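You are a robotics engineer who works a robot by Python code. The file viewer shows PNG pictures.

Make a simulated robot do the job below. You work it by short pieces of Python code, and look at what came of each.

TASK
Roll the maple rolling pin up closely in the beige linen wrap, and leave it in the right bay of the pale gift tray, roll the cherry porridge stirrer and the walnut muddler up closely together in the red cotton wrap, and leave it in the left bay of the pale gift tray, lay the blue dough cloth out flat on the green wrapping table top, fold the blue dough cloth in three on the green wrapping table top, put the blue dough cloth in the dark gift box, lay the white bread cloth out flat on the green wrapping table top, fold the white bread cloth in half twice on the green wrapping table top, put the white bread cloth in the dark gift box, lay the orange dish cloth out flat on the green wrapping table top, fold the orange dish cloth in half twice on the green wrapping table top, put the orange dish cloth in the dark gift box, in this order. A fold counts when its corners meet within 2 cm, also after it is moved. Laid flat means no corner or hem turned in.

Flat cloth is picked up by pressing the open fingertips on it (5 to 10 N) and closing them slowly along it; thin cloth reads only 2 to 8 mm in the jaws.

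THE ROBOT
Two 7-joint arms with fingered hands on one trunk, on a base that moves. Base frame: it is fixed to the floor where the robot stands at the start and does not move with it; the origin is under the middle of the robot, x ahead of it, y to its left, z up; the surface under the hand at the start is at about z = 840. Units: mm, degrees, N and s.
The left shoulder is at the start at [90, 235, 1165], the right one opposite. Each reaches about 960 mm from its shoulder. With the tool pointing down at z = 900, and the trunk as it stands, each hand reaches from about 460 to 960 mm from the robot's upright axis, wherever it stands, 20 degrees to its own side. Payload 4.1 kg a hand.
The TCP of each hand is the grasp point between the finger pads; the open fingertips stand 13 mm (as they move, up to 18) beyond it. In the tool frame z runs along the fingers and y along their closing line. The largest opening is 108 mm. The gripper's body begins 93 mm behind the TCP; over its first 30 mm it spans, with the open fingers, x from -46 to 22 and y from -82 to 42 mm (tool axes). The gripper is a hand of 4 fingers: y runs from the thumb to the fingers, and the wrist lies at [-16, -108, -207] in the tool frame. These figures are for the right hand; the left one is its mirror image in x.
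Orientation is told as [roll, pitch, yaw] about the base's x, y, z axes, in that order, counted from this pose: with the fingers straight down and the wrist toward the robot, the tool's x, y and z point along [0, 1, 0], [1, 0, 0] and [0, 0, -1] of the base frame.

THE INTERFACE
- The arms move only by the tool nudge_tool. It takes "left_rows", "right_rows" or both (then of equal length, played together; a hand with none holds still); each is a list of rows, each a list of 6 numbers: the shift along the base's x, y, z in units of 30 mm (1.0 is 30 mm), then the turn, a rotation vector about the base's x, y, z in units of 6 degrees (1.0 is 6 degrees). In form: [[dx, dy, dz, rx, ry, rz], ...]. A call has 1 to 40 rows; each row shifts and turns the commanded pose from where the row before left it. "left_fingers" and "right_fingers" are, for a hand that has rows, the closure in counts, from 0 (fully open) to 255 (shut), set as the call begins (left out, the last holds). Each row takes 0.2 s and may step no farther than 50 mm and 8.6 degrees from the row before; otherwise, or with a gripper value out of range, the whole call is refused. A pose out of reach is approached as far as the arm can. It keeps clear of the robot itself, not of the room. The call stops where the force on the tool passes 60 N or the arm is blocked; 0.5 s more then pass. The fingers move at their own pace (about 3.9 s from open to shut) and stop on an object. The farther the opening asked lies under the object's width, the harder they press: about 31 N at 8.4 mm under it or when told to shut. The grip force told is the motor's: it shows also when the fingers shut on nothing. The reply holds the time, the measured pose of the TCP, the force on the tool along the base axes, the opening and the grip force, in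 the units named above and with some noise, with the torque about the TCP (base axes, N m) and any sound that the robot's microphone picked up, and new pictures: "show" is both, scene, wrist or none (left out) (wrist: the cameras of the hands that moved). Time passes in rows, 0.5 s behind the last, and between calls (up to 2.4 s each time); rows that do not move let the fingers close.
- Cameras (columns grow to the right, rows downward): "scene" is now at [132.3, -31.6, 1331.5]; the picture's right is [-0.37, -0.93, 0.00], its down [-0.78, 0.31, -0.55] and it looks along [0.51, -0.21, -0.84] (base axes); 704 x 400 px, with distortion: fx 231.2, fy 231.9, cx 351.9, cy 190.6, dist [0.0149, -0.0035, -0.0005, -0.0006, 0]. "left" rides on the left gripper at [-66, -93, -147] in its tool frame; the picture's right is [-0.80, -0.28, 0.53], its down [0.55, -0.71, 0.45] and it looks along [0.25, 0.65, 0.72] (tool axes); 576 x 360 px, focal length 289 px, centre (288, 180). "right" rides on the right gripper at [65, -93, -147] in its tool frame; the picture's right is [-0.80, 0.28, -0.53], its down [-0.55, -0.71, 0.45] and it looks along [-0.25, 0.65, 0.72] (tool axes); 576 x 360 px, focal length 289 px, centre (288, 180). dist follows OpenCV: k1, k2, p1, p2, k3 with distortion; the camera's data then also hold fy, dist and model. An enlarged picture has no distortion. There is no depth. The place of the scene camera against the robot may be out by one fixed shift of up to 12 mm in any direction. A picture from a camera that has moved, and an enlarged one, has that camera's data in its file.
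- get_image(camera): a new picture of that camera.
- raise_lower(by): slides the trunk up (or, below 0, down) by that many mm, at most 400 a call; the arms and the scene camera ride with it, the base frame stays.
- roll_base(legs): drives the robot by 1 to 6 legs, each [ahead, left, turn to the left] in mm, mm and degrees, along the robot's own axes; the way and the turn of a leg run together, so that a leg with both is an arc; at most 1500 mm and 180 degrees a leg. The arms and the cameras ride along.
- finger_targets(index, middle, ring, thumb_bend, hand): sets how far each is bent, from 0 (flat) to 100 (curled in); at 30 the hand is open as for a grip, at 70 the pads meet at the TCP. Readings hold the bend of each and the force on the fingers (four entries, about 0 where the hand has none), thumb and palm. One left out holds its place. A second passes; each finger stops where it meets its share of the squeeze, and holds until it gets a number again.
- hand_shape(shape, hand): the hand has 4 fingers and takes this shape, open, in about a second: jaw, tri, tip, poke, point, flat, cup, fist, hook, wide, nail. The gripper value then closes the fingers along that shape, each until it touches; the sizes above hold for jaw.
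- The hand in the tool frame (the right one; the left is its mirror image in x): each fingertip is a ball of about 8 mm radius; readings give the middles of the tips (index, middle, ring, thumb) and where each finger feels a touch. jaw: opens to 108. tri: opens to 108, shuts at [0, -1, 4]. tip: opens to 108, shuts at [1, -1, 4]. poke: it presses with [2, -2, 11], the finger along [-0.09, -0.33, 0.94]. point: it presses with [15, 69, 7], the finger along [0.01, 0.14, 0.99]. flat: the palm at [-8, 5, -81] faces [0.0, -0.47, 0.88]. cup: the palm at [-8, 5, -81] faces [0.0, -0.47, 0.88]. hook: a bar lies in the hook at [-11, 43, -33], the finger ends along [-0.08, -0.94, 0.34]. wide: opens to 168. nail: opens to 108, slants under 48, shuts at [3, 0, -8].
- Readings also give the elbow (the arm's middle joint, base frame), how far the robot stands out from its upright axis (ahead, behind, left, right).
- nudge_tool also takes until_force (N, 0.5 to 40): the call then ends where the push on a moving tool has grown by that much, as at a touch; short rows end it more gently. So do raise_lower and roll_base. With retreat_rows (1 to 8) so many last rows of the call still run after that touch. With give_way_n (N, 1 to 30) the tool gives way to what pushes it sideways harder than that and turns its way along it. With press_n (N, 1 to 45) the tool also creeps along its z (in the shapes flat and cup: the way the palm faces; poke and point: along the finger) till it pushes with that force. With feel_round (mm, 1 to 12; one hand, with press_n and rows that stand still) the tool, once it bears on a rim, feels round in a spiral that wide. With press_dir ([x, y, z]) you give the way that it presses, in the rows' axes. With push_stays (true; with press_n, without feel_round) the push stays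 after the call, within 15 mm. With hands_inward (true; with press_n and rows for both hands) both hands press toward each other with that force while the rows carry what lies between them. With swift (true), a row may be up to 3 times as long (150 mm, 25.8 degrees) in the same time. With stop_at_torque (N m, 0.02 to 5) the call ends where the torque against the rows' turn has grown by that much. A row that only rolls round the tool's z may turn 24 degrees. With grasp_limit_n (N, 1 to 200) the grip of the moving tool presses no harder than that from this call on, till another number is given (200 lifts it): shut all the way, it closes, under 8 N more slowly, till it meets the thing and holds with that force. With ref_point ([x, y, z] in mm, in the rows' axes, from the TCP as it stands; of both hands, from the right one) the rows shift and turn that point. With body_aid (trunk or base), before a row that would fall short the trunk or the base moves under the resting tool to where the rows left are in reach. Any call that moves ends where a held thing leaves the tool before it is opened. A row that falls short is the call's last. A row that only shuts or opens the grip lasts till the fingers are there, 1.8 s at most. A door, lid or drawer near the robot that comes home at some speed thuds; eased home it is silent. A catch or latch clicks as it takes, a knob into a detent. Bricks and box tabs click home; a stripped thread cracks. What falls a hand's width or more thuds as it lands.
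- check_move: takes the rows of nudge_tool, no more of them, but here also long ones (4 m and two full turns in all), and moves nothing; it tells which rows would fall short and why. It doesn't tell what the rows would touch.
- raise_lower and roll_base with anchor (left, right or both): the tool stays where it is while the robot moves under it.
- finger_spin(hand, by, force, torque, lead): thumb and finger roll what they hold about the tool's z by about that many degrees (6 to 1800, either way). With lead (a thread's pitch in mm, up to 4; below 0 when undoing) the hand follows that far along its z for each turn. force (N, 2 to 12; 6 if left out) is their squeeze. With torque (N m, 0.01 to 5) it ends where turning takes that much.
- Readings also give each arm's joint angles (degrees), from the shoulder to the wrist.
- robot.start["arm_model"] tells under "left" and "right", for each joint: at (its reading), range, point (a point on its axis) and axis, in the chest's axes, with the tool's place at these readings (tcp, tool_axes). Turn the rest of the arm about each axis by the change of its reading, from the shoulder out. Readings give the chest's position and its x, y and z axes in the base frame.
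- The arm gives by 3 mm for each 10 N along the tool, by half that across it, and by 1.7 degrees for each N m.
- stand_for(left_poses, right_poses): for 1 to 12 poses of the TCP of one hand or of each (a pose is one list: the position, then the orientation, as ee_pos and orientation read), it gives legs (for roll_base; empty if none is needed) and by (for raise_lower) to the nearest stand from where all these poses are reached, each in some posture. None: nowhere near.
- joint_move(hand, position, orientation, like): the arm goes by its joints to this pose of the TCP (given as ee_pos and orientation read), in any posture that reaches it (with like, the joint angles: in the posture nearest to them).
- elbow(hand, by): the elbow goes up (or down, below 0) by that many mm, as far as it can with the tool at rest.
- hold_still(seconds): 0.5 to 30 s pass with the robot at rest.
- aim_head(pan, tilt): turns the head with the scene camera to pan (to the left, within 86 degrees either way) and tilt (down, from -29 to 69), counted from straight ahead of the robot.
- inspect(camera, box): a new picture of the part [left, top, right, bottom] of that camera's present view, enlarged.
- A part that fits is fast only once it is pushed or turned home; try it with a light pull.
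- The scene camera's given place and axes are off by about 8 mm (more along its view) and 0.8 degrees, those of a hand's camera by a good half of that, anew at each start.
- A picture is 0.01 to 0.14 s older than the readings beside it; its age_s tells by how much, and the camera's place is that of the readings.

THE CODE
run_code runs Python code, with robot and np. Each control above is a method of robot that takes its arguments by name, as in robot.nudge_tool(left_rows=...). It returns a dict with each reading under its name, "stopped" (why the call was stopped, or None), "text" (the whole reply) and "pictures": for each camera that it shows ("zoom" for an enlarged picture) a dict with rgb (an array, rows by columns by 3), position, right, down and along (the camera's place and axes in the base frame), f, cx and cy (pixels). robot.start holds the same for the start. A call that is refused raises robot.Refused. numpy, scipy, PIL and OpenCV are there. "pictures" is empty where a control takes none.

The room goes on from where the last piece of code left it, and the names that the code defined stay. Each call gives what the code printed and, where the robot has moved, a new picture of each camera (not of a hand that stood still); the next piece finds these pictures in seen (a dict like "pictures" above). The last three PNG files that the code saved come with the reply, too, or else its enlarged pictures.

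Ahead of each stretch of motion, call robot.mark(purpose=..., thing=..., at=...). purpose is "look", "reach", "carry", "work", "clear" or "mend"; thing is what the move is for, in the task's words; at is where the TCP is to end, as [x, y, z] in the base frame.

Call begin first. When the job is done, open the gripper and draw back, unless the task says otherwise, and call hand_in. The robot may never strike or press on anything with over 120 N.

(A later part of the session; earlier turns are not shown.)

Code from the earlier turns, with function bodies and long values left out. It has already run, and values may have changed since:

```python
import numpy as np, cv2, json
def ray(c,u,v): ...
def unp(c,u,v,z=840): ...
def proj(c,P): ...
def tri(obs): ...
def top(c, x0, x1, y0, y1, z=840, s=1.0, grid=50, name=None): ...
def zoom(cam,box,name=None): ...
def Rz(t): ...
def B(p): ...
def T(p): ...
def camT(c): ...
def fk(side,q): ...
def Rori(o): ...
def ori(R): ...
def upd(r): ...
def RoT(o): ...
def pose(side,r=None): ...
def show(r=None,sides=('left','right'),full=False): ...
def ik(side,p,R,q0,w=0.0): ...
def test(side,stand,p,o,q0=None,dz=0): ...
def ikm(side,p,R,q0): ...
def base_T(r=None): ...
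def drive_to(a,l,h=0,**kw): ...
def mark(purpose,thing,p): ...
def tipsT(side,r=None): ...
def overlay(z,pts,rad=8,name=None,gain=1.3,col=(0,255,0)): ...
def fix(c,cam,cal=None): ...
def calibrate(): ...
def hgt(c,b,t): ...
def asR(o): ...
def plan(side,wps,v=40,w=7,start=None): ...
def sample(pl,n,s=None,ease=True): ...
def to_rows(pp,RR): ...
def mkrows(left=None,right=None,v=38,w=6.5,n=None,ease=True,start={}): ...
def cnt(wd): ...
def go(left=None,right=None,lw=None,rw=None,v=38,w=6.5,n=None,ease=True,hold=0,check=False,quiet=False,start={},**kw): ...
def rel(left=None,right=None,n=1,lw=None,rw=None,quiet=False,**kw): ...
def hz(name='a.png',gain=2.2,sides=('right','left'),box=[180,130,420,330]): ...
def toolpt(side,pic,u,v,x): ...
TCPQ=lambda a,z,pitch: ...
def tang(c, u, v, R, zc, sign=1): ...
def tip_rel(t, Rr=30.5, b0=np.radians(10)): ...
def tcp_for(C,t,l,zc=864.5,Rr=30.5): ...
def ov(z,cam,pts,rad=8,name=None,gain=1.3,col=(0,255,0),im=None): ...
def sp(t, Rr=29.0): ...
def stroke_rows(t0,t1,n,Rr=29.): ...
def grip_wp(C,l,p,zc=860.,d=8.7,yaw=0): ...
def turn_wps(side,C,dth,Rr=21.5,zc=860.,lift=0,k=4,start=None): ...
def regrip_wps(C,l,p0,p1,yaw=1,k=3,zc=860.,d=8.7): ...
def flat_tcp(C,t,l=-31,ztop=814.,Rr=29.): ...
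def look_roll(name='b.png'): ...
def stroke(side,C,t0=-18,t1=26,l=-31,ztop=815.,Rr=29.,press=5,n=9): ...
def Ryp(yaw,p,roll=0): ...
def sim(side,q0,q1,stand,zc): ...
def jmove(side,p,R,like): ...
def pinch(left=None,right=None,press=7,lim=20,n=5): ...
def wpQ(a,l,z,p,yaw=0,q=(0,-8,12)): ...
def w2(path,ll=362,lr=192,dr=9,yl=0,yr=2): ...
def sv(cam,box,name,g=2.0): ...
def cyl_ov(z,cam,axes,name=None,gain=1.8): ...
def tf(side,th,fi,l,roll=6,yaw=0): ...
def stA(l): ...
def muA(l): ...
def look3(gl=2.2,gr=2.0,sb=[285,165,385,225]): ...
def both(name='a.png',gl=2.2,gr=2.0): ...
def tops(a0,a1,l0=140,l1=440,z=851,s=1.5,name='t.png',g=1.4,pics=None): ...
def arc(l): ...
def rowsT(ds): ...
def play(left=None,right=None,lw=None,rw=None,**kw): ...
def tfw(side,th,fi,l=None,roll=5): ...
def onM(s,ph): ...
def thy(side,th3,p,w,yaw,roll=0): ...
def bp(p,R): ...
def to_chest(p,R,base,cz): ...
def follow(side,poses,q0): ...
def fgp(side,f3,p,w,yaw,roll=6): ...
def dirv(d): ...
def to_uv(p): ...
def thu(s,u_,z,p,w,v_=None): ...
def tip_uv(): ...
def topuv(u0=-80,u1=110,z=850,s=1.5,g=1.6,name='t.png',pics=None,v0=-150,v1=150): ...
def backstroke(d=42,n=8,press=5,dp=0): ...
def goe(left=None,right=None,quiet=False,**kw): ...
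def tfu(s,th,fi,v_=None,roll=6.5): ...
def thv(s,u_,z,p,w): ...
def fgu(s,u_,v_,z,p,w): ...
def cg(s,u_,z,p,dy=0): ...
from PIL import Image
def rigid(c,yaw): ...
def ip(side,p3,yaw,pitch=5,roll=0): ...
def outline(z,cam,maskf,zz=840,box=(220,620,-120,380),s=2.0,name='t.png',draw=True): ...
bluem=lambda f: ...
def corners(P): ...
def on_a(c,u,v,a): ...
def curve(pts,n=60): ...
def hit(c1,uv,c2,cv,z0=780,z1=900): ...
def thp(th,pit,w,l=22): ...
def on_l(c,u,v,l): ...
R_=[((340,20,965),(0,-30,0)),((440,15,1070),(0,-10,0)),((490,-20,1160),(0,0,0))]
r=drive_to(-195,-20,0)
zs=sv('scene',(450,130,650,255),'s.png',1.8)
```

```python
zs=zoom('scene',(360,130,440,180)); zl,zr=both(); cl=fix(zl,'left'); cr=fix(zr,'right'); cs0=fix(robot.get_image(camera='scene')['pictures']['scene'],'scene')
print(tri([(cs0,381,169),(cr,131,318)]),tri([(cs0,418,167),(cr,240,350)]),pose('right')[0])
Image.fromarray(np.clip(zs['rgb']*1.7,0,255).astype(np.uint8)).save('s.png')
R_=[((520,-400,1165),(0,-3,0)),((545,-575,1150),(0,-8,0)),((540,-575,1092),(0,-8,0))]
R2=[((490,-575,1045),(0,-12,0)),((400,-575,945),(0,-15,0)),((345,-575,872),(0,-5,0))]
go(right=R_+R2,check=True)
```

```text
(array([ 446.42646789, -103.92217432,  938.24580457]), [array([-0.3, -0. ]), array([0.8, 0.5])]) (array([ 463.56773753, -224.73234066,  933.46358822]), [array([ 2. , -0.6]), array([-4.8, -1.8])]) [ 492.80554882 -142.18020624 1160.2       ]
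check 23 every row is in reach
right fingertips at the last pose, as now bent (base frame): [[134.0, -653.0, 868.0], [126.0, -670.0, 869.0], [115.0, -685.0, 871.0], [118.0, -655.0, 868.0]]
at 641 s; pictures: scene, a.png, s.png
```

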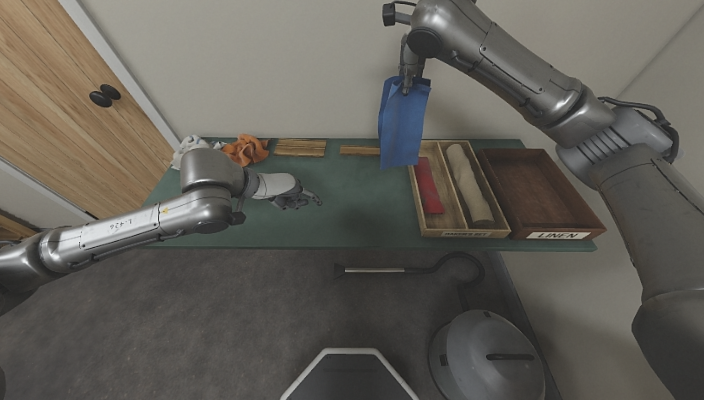

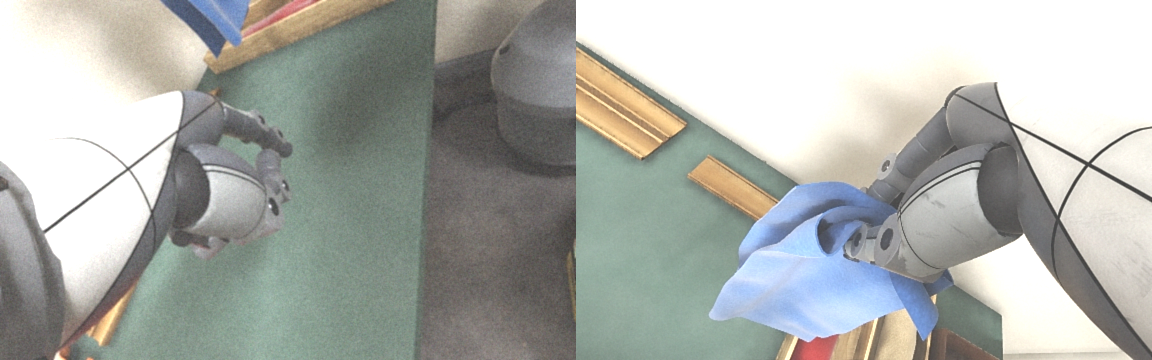

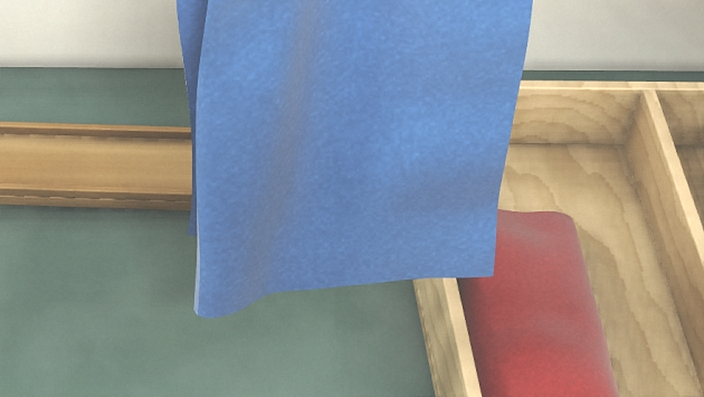

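```python
R_=[((505,-380,1160),(0,-12,0)),((515,-556,1140),(0,-28,-4))]
go(right=R_,check=True)
r=go(right=R_,v=30)
r=upd(robot.hold_still(seconds=0.8))
zl,zr=both()
zs=sv('scene',(450,50,650,255),'s.png',1.8)
```

```text
check 13 every row is in reach
right fingertips at the last pose, as now bent (base frame): [[301.0, -695.0, 1139.0], [292.0, -712.0, 1139.0], [280.0, -725.0, 1140.0], [287.0, -696.0, 1133.0]]
right pos [ 514.1 -555.  1141.2] ori [ -0.  -28.1  -4.1] F [-1.1 -0.8 -1.5] w 0.0 gf 25.2 ff [0.0, 0.1, 0.0, 0.1, 0.0, 0.0]
  | right joints allow a turn about the tool's z of: [90.0, -190.0]
at 647 s; pictures: scene, right, a.png, s.png
```

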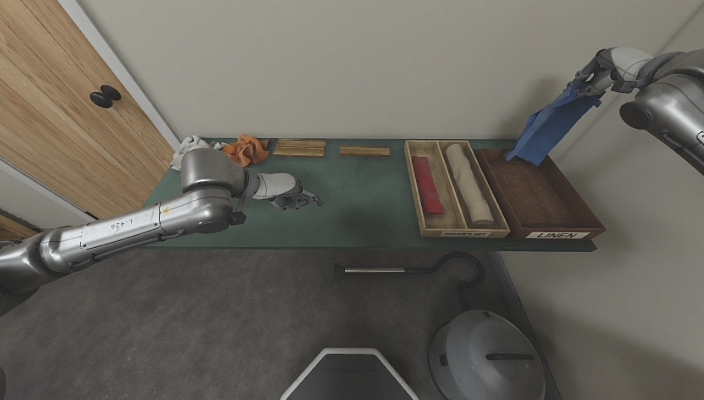

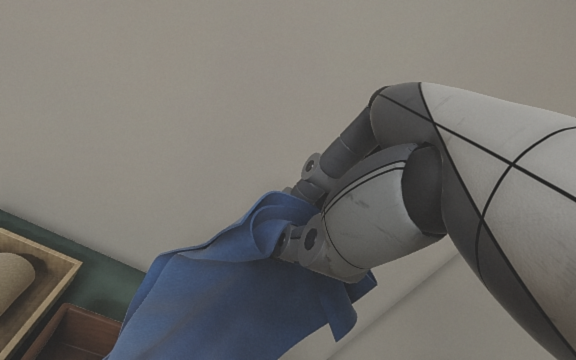

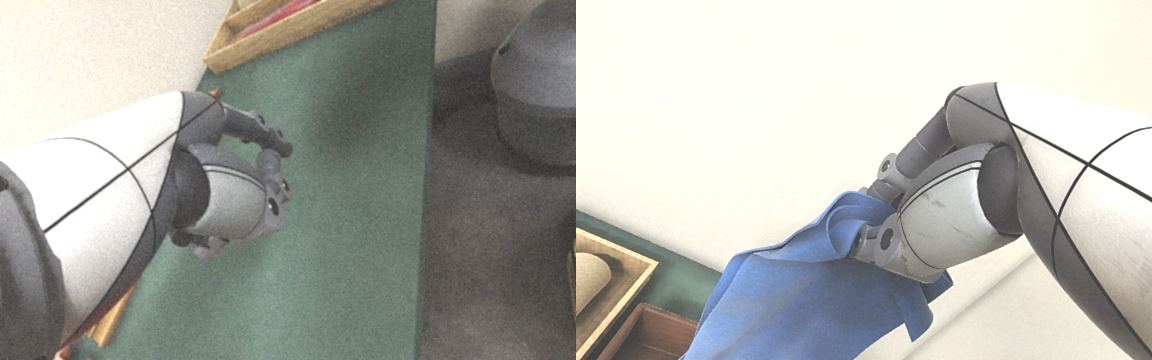

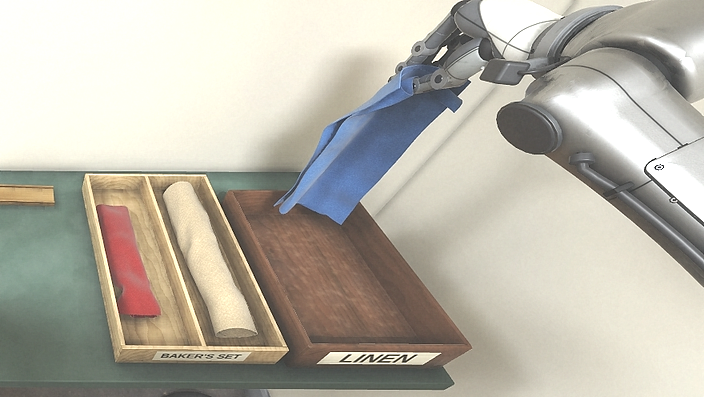

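```python
z3=sv('scene',(490,100,590,175),'s.png',2.0); cs=fix(zs,'scene')
for uv in ((283,214),(274,207),(341,225)):
    print(uv,[unp(cs,*uv,zz).round() for zz in (905,912,920)])
```

```text
(283, 214) [array([ 522., -528.,  905.]), array([ 514., -522.,  912.]), array([ 506., -514.,  920.])]
(274, 207) [array([ 539., -520.,  905.]), array([ 531., -513.,  912.]), array([ 522., -506.,  920.])]
(341, 225) [array([ 497., -613.,  905.]), array([ 490., -606.,  912.]), array([ 482., -597.,  920.])]
at 647 s; pictures: s.png
```

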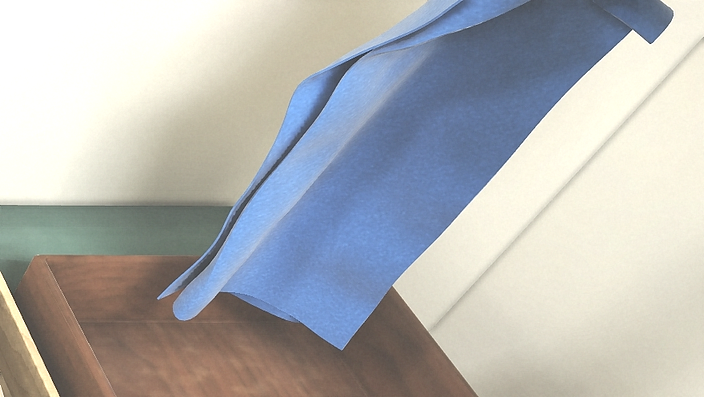

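```python
c3=fix(z3,'scene'); im=np.clip(z3['rgb']*2.0,0,255).astype(np.uint8).copy()
for uv in ((343,349),(180,319),(158,299)):
    P=unp(c3,*uv,912); a=proj(c3,P); b=proj(c3,P+[0,0,210]); cv2.line(im,tuple(a.astype(int)),tuple(b.astype(int)),(255,0,0),1)
    b=proj(c3,P+[36,0,210]); cv2.line(im,tuple(a.astype(int)),tuple(b.astype(int)),(0,160,0),1)
Image.fromarray(im).save('s.png')
```

```text
at 647 s; pictures: s.png
```

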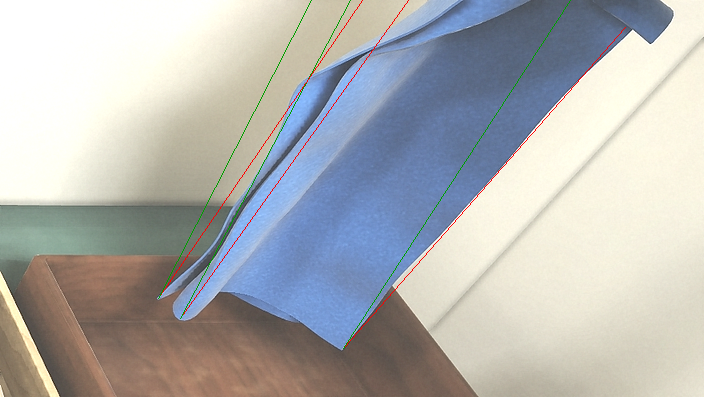

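```python
R_=[((552,-568,1110),(0,-28,0)),((548,-568,1080),(0,-28,0)),((505,-569,1064),(0,-28,0)),((455,-570,1025),(0,-27,0)),((400,-571,965),(0,-22,0))]
r=go(right=R_,v=[18,14,30,26,22])
zl,zr=both()
zs=sv('scene',(470,110,630,250),'s.png',2.0)
```

```text
right pos [ 399.8 -571.2  965.7] ori [  0.1 -22.1  -0.1] F [-0.2 -3.  -0.7] w 0.0 gf 25.0 ff [0.1, 0.1, 0.1, 0.1, 0.1, 0.0]
  | right joints allow a turn about the tool's z of: [240.0, -20.0]
at 650 s; pictures: scene, right, a.png, s.png
```

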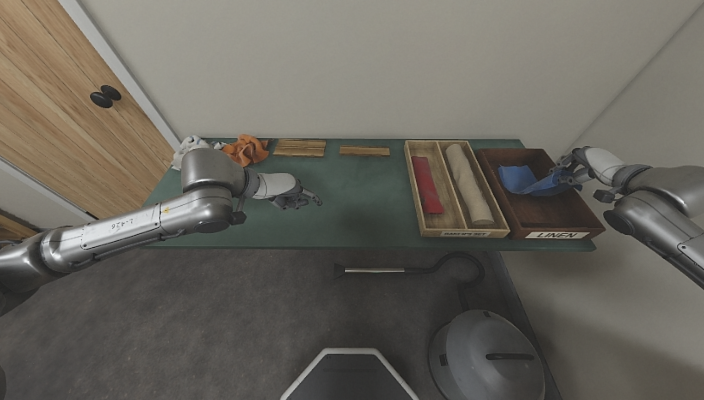

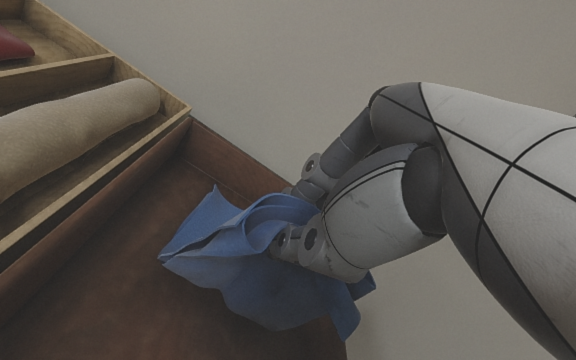

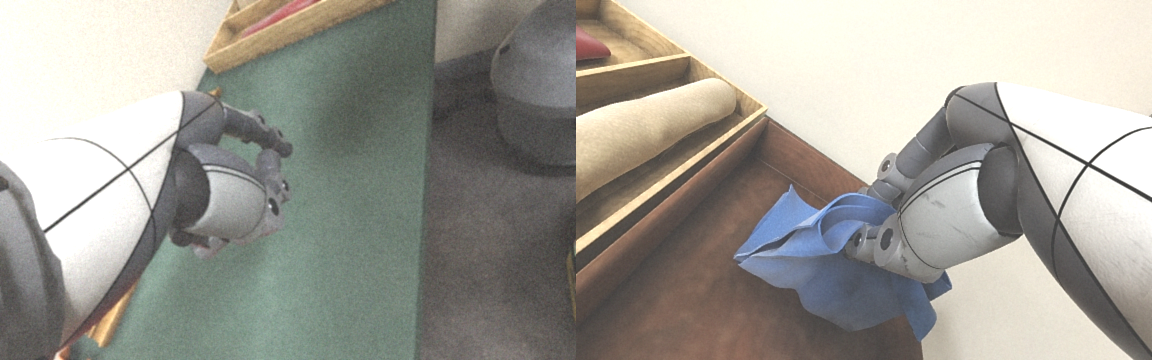

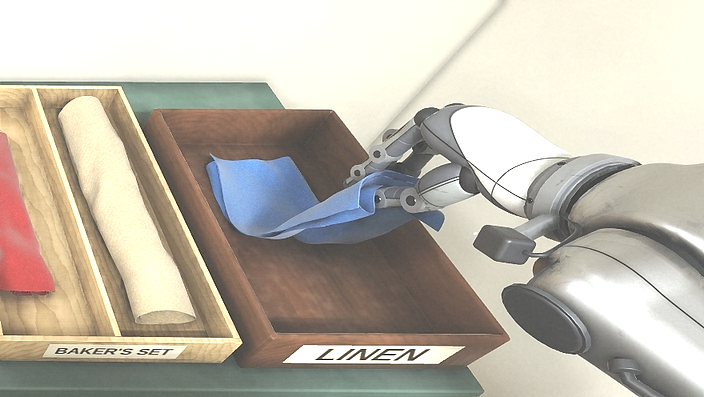

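```python
cs=fix(zs,'scene'); print(unp(cs,209,155,852).round(),unp(cs,290,156,850).round())
R_=[((365,-573,915),(0,-14,0)),((345,-574,884),(0,-6,0))]
r=go(right=R_,v=18,until_force=8)
zl,zr=both()
zs=sv('scene',(485,140,615,245),'s.png',2.0)
zA=sv('right',(100,100,420,360),'r.png',2.6)
```

```text
[ 557. -540.  852.] [ 559. -643.  850.]
right pos [ 344.5 -574.6  883.5] ori [-0.  -5.9  0.3] F [ 0.1  0.3 -0.8] w 0.0 gf 25.1 ff [0.0, 0.0, 0.0, 0.1, 0.0, 0.1]
  | right joints allow a turn about the tool's z of: [140.0, -20.0]
at 655 s; pictures: scene, right, a.png, s.png, r.png
```

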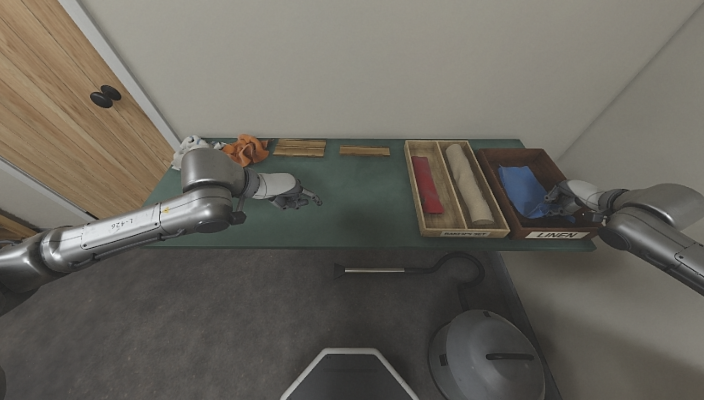

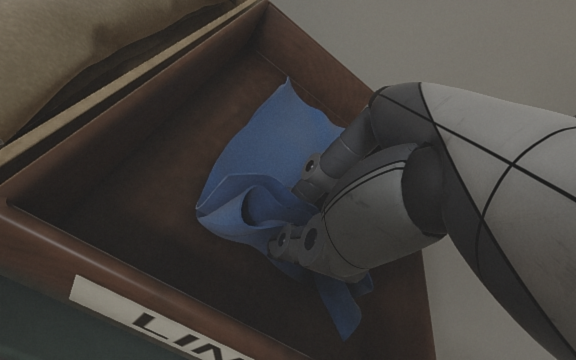

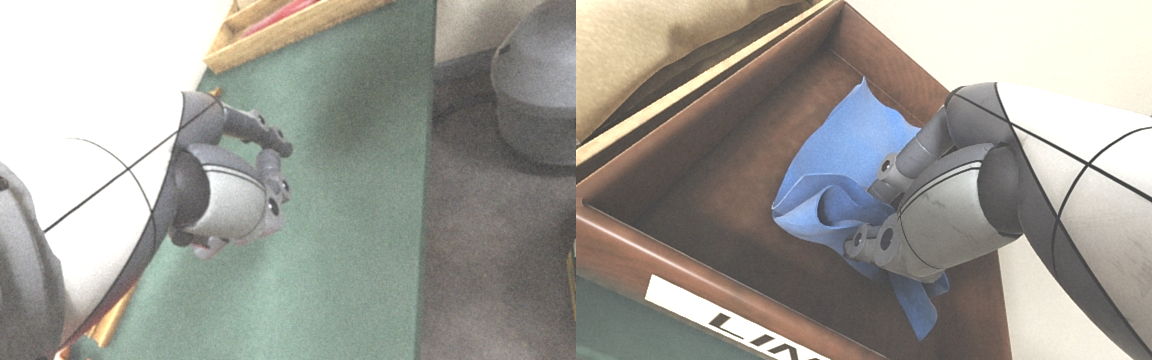

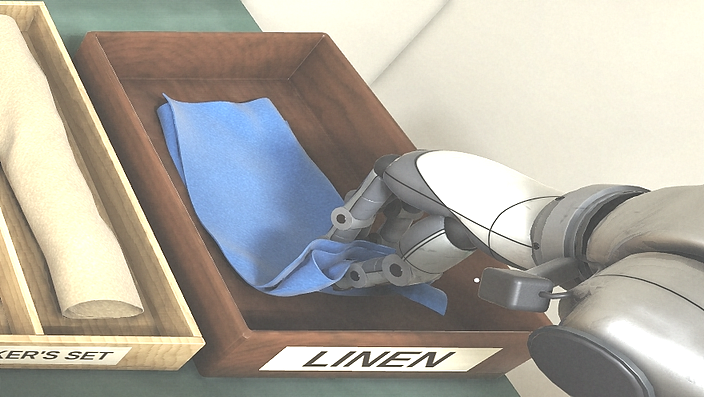

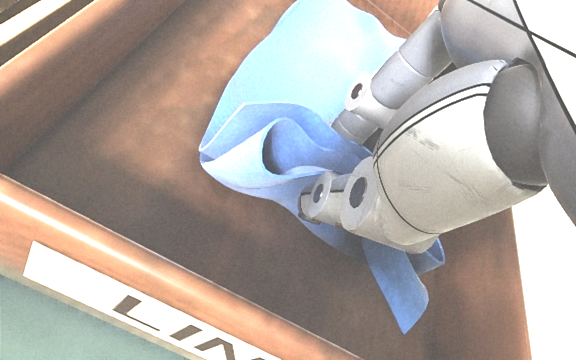

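```python
r=go(right=[((345,-574,895),(0,-18,0)),((342,-574,906),(0,-36,0))],v=10,w=5,until_force=7)
zl,zr=both()
zs=sv('scene',(485,140,615,245),'s.png',2.0)
zA=sv('right',(100,100,420,360),'r.png',2.6)
```

```text
right pos [ 342.1 -573.2  905.9] ori [ -0.  -35.8   0.1] F [ 0.3 -1.5 -1.5] w 0.0 gf 25.1 ff [0.1, 0.0, 0.0, 0.1, 0.0, 0.0]
  | right joints allow a turn about the tool's z of: [280.0, -280.0]
at 657 s; pictures: scene, right, a.png, s.png, r.png
```

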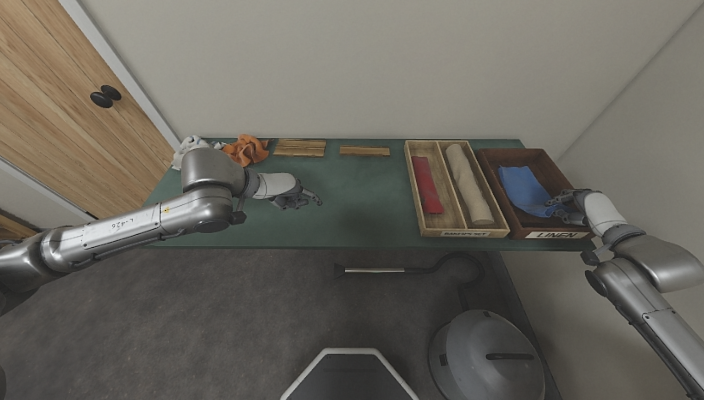

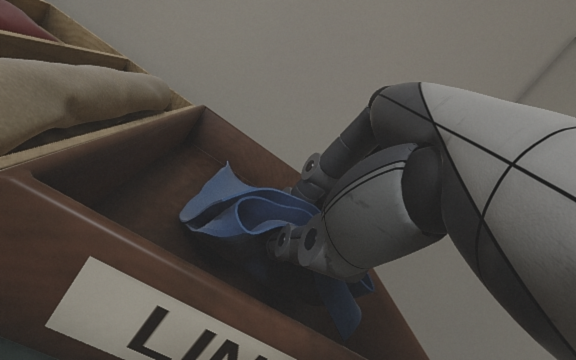

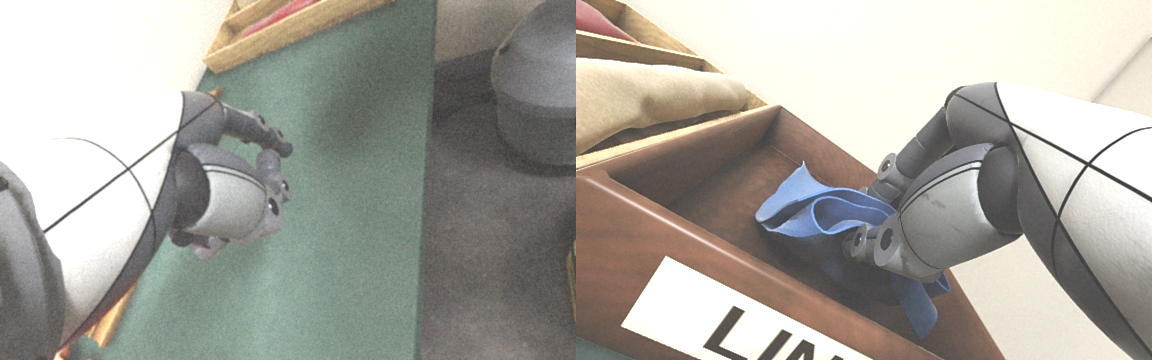

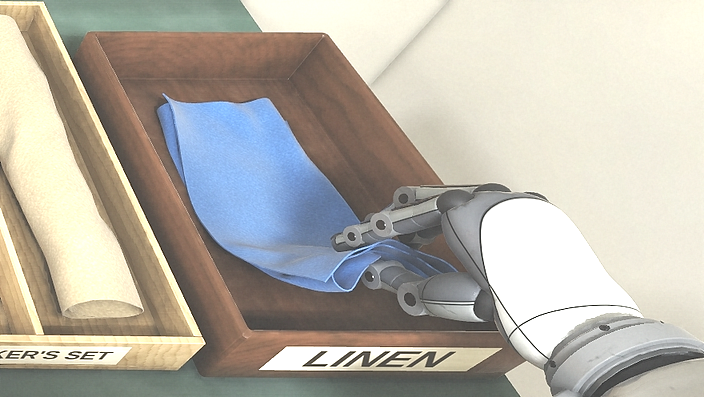

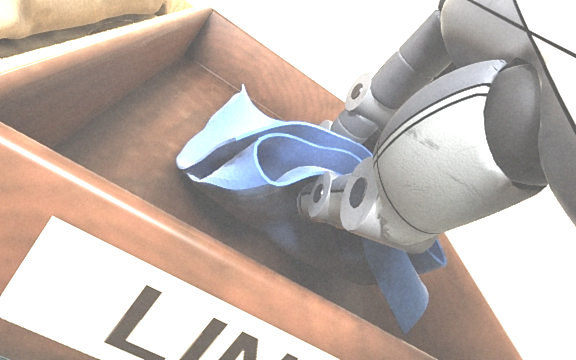

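```python
cr=fix(zr,'right'); cs=fix(zs,'scene'); pr,Rr=pose('right')
def moved(c,p0,R0_,p1,R1_):
    M=R1_@R0_.T; d=dict(c); d['position']=p1+M@(np.array(c['position'])-p0)
    for k in ('right','down','along'): d[k]=M@np.array(c[k])
    return d
p1=np.array([344.5,-574.6,883.5]); R1=Ryp(0.3,-5.9); c1=moved(cr,pr,Rr,p1,R1)
for k,a,b in (('NR',(345,339),(443,316)),('NRbend',(361,313),(447,296)),('topN',(228,176),(320,239)),('loop',(243,212),(314,255))):
    P,e=tri([(c1,*a),(cs,*b)]); q=R1.T@(P-p1); print(k,P.round(),'tool',q.round(),'now',(pr+Rr@q).round(),e)
```

```text
NR [ 298. -621.  888.] tool [-47. -46. -10.] now [ 299. -620.  887.] [array([1.1, 4.7]), array([-3. , -2.4])]
NRbend [ 291. -593.  927.] tool [-19. -49. -49.] now [ 274. -592.  917.] [array([-2.3,  6.2]), array([-0.7, -3.7])]
topN [ 324. -521.  930.] tool [ 53. -16. -48.] now [ 301. -520.  936.] [array([ 11.5, -12.9]), array([-1.9, 10. ])]
loop [ 331. -539.  902.] tool [ 36. -11. -20.] now [ 321. -538.  916.] [array([ 6.4, -8.8]), array([-0.5,  7.5])]
at 657 s; pictures: none, as the robot has not moved
```

```python
mark('clear','blue dough cloth',(300,-574,990))
r=rel(right=(13,0,8),n=7,rw=36,quiet=True)
zs=sv('scene',(485,140,615,245),'s0.png',2.0)
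r=go(right=[((335,-574,920),(0,-38,0)),((312,-574,932),(0,-38,0))],v=8,until_force=7)
zl,zr=both()
zs=sv('scene',(485,140,615,245),'s.png',2.0)
```

```text
right pos [ 312.  -574.5  932. ] ori [  0.2 -37.9  -0. ] F [ 0.8 -1.8 -0.8] w 36.7 gf 0.1 ff [0.0, 0.0, 0.1, 0.0, 0.0, 0.0]
  | right joints allow a turn about the tool's z of: [290.0, -280.0]
at 663 s; pictures: scene, right, s0.png, a.png, s.png
```

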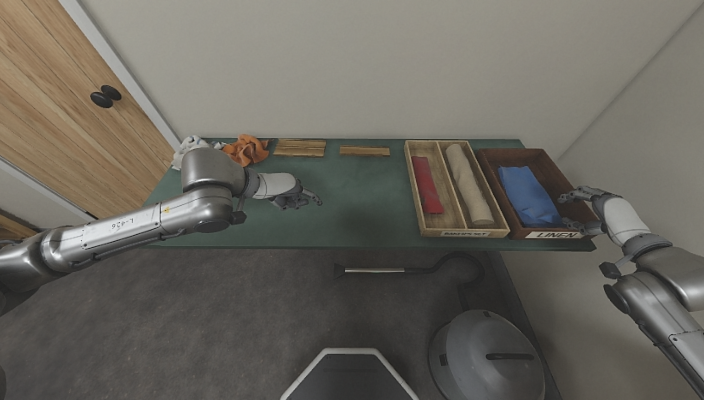

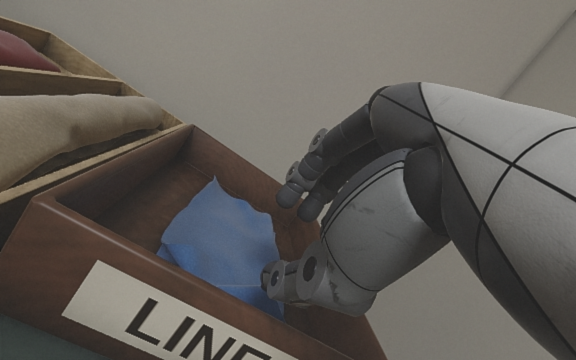

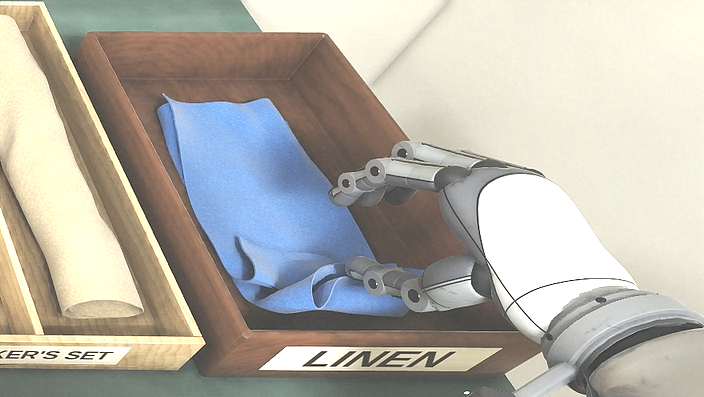

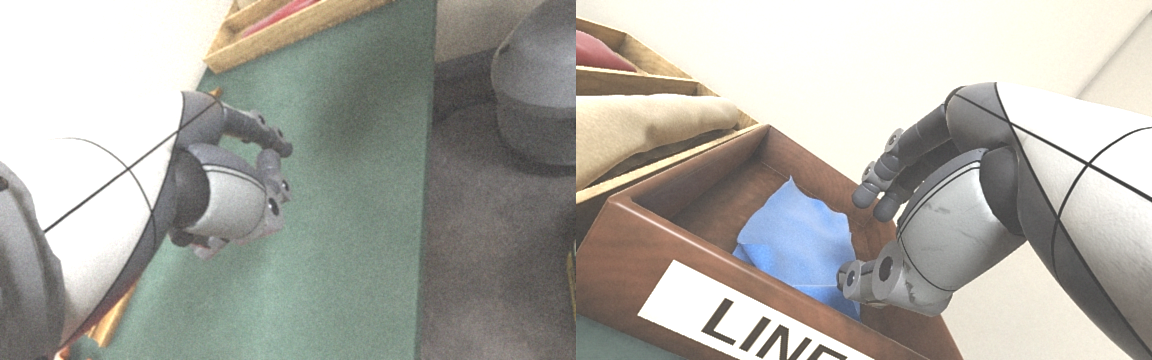

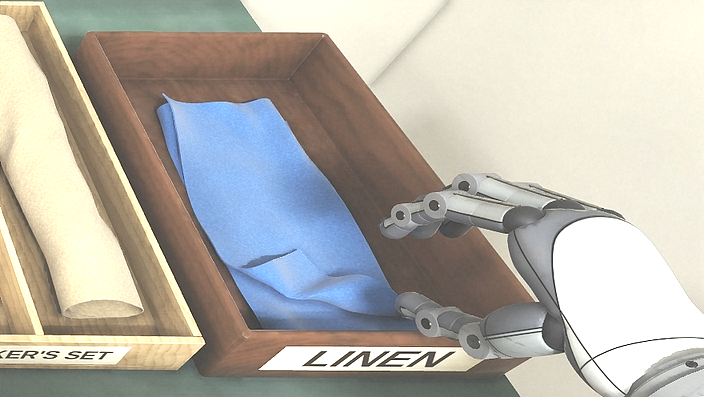

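```python
mark('mend','blue dough cloth',(360,-600,960))
r=go(right=[((335,-590,955),(0,-20,3)),((372,-610,950),(0,0,8))],v=20)
zl,zr=both()
zs=sv('scene',(485,140,615,245),'s.png',2.0)
zA=sv('right',(60,80,380,360),'r.png',2.6)
```

```text
right pos [ 372.  -610.5  949.3] ori [-0.4 -0.3  8. ] F [-1.4 -0.7 -0.3] w 36.7 gf 0.0 ff [0.0, 0.1, 0.0, 0.0, 0.1, 0.0]
  | right joints allow a turn about the tool's z of: [160.0, -170.0]
at 665 s; pictures: scene, right, a.png, s.png, r.png
```

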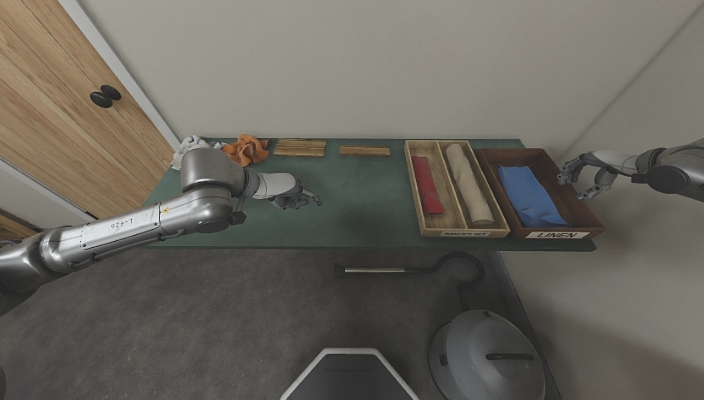

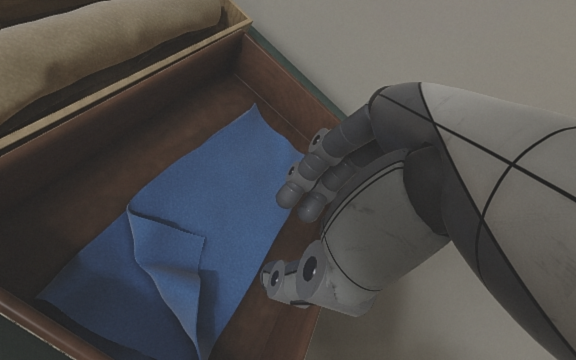

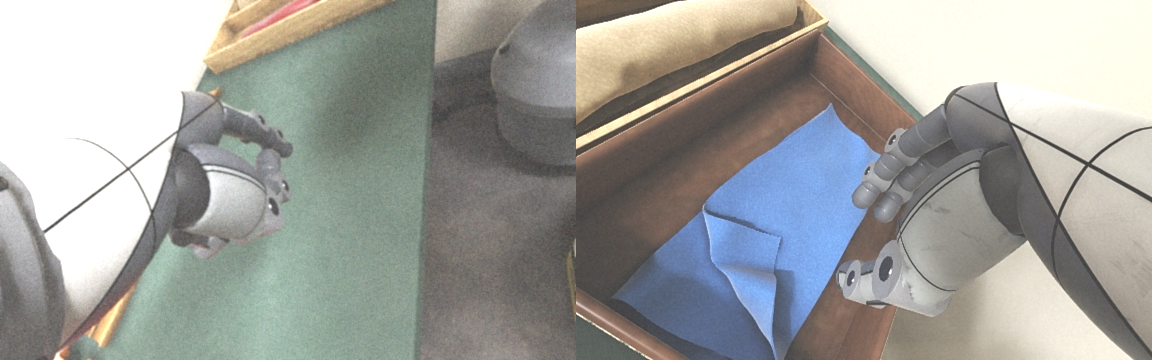

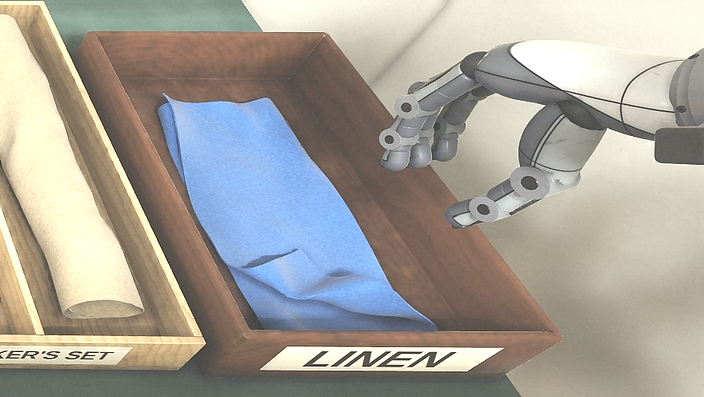

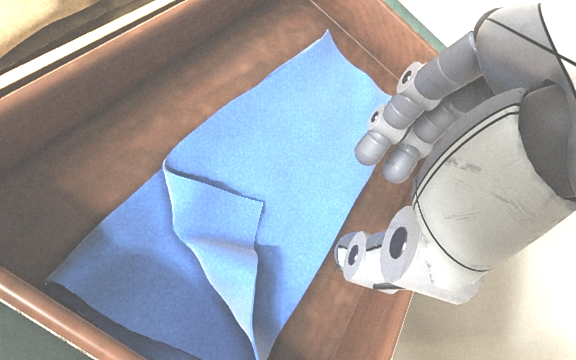

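```python
z3=sv('scene',(518,198,576,232),'s.png',2.2); zA2=sv('right',(100,190,240,360),'r.png',2.8)
Image.fromarray(np.hstack([top(fix(zr,'right'),270,600,-690,-470,z=853,s=2.2,grid=20),top(fix(zs,'scene'),270,600,-690,-470,z=853,s=2.2,grid=20)])).save('t.png')
```

```text
at 665 s; pictures: s.png, r.png, t.png
```

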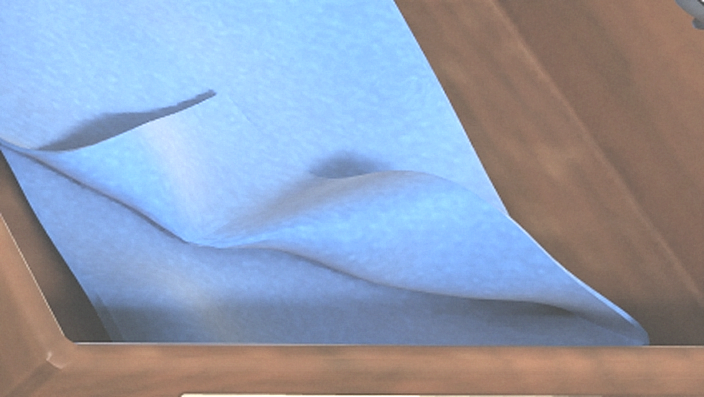

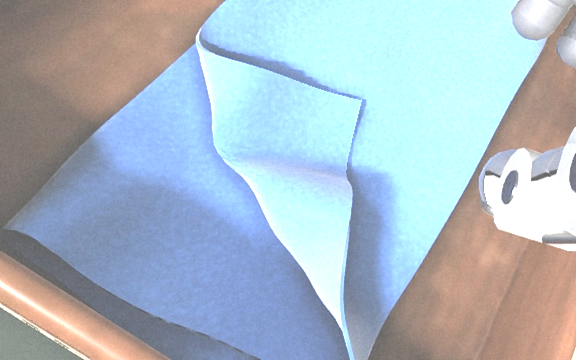

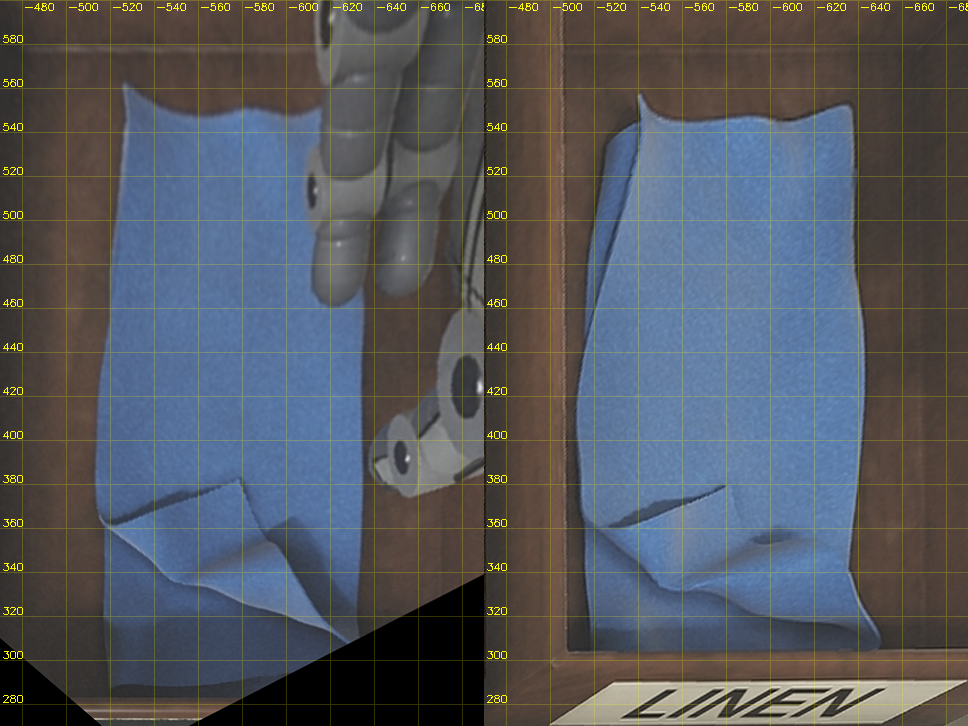

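```python
c3=fix(z3,'scene'); cA=fix(zA2,'right')
hc=curve([(362,100),(353,140),(347,175),(352,190),(350,240),(343,300),(350,355)])
for uv in ((215,93),(300,170),(350,176),(410,171),(460,185),(510,215),(600,292)): print(uv,hit(c3,uv,cA,hc,835,900))
hc2=curve([(362,100),(300,82),(250,65),(205,48),(198,35)])
for uv in ((170,113),(120,135),(50,150)): print(uv,hit(c3,uv,cA,hc2,835,900))
r=upd(robot.hand_shape(shape='poke',hand='right')); r=upd(robot.hold_still(seconds=0.5)); print(r['right_fingertips'],r['right_bend'])
```

```text
(215, 93) (array([ 379. , -580.3,  852.5]), np.float64(0.5))
(300, 170) (array([ 356.1, -591.8,  851. ]), np.float64(0.4))
(350, 176) (array([ 349.1, -595.7,  859. ]), np.float64(0.3))
(410, 171) (array([ 340.2, -595.8,  874.5]), np.float64(0.2))
(460, 185) (array([ 331.9, -599.1,  881. ]), np.float64(0.4))
(510, 215) (array([ 321.8, -603.8,  883.5]), np.float64(0.7))
(600, 292) (array([ 305. , -620.6,  876.5]), np.float64(0.4))
(170, 113) (array([ 353.7, -540.7,  879. ]), np.float64(7.0))
(120, 135) (array([ 358.4, -540.2,  862.5]), np.float64(12.1))
(50, 150) (array([ 367.3, -537.8,  842.5]), np.float64(8.5))
[[1.7, 0.9, 3.4], [-9.5, -4.1, -50.5], [-26.6, -8.6, -58.9], [6.1, -2.9, -43.6]] [71.0, 93.0, 95.0, 100.0]
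at 667 s; pictures: scene, right
```

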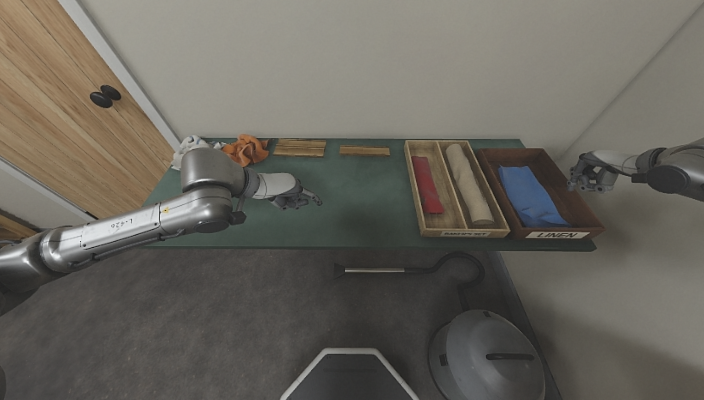

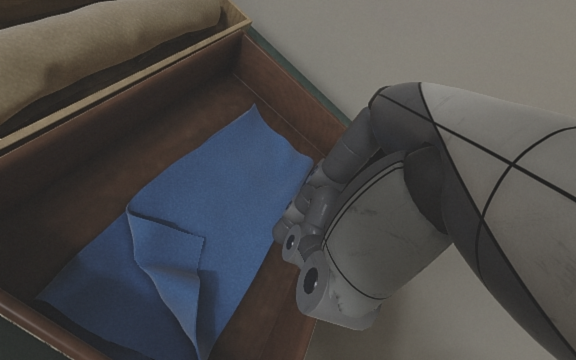

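```python
QP=np.array([1.7,0.9,3.4])
def pk(p3,yaw,pitch=0,side='right'):
    R=Ryp(yaw,pitch); q=QP*np.array([1 if side=='right' else -1,1,1]); return (np.array(p3,float)-R@q,R)
R1=[pk((342,-620,915),-35,0),pk((338,-618,885),-50,0),pk((337,-615,869),-50,0)]
R2=[pk((334,-595,866),-50,0),pk((331,-572,868),-50,0)]
R3=[pk((322,-548,870),-45,0),pk((308,-528,868),-45,0)]
r=go(right=R1+R2+R3,check=True)
if 'every row' in r['text']:
    r=goe(right=R1+R2,v=[25,15,10,9,9])
    zl,zr=both(); zs=sv('scene',(505,170,605,240),'s.png',2.1); zA=sv('right',(150,130,400,360),'r.png',2.8)
```

```text
check 14 every row is in reach
right fingertips at the last pose, as now bent (base frame): [[107.0, -602.0, 868.0], [94.0, -602.0, 921.0], [77.0, -606.0, 930.0], [109.0, -596.0, 915.0]]
right pos [ 329.1 -571.4  871. ] ori [  0.3   0.1 -50.2] F [-0.4 -1.5 -0.8] w 0.0 gf 0.2 ff [0.1, 0.0, 0.1, 0.0, 0.0, 0.0]
  | right joints allow a turn about the tool's z of: [90.0, -60.0]
at 671 s; pictures: scene, right, a.png, s.png, r.png
```

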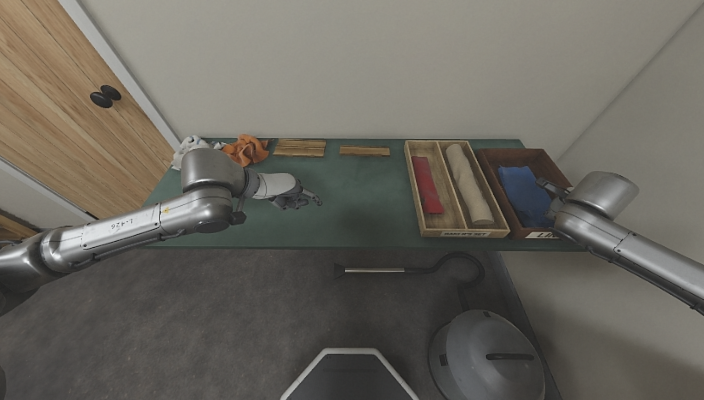

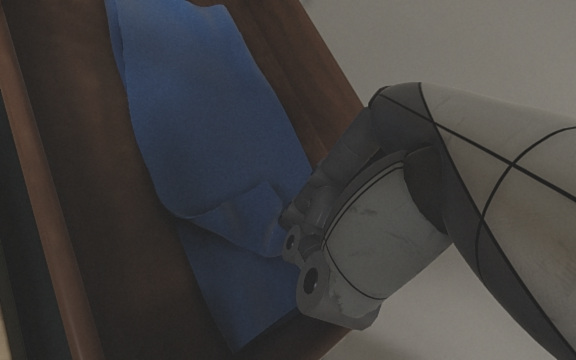

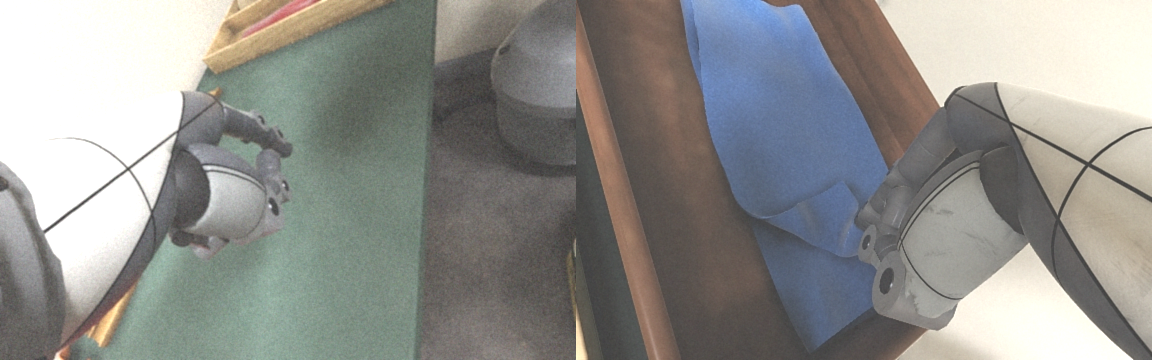

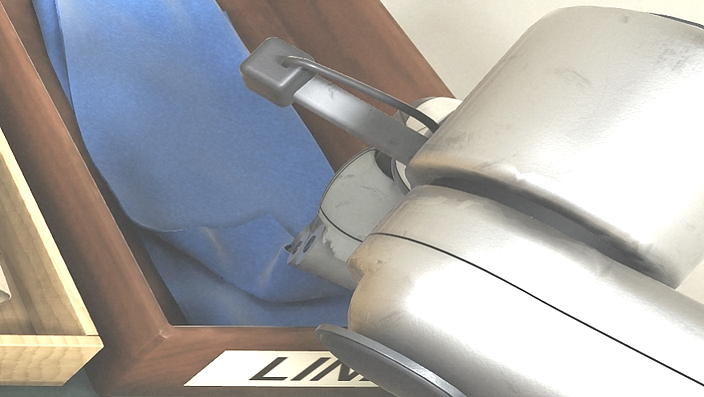

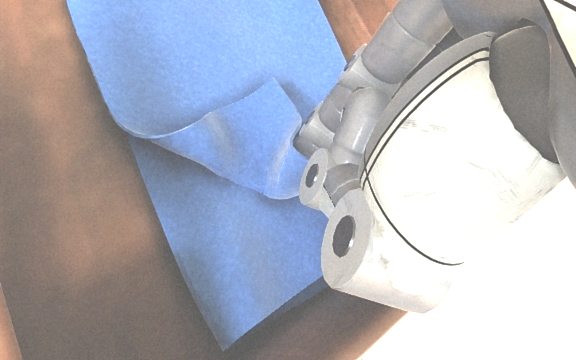

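```python
R3=[pk((329,-552,874),-48,0),pk((318,-534,879),-45,0),pk((305,-522,878),-42,0)]
r=goe(right=R3,v=9)
zl,zr=both(); zs=sv('scene',(505,170,605,240),'s.png',2.1); zA=sv('right',(150,130,400,360),'r.png',2.8)
```

```text
right pos [ 303.3 -523.5  882.2] ori [ -0.3  -0.2 -42.1] F [ 0.2 -0.9 -0.8] w 0.0 gf 0.1 ff [0.1, 0.1, 0.0, 0.1, 0.0, 0.0]
  | right joints allow a turn about the tool's z of: [80.0, -60.0]
at 673 s; pictures: scene, right, a.png, s.png, r.png
```

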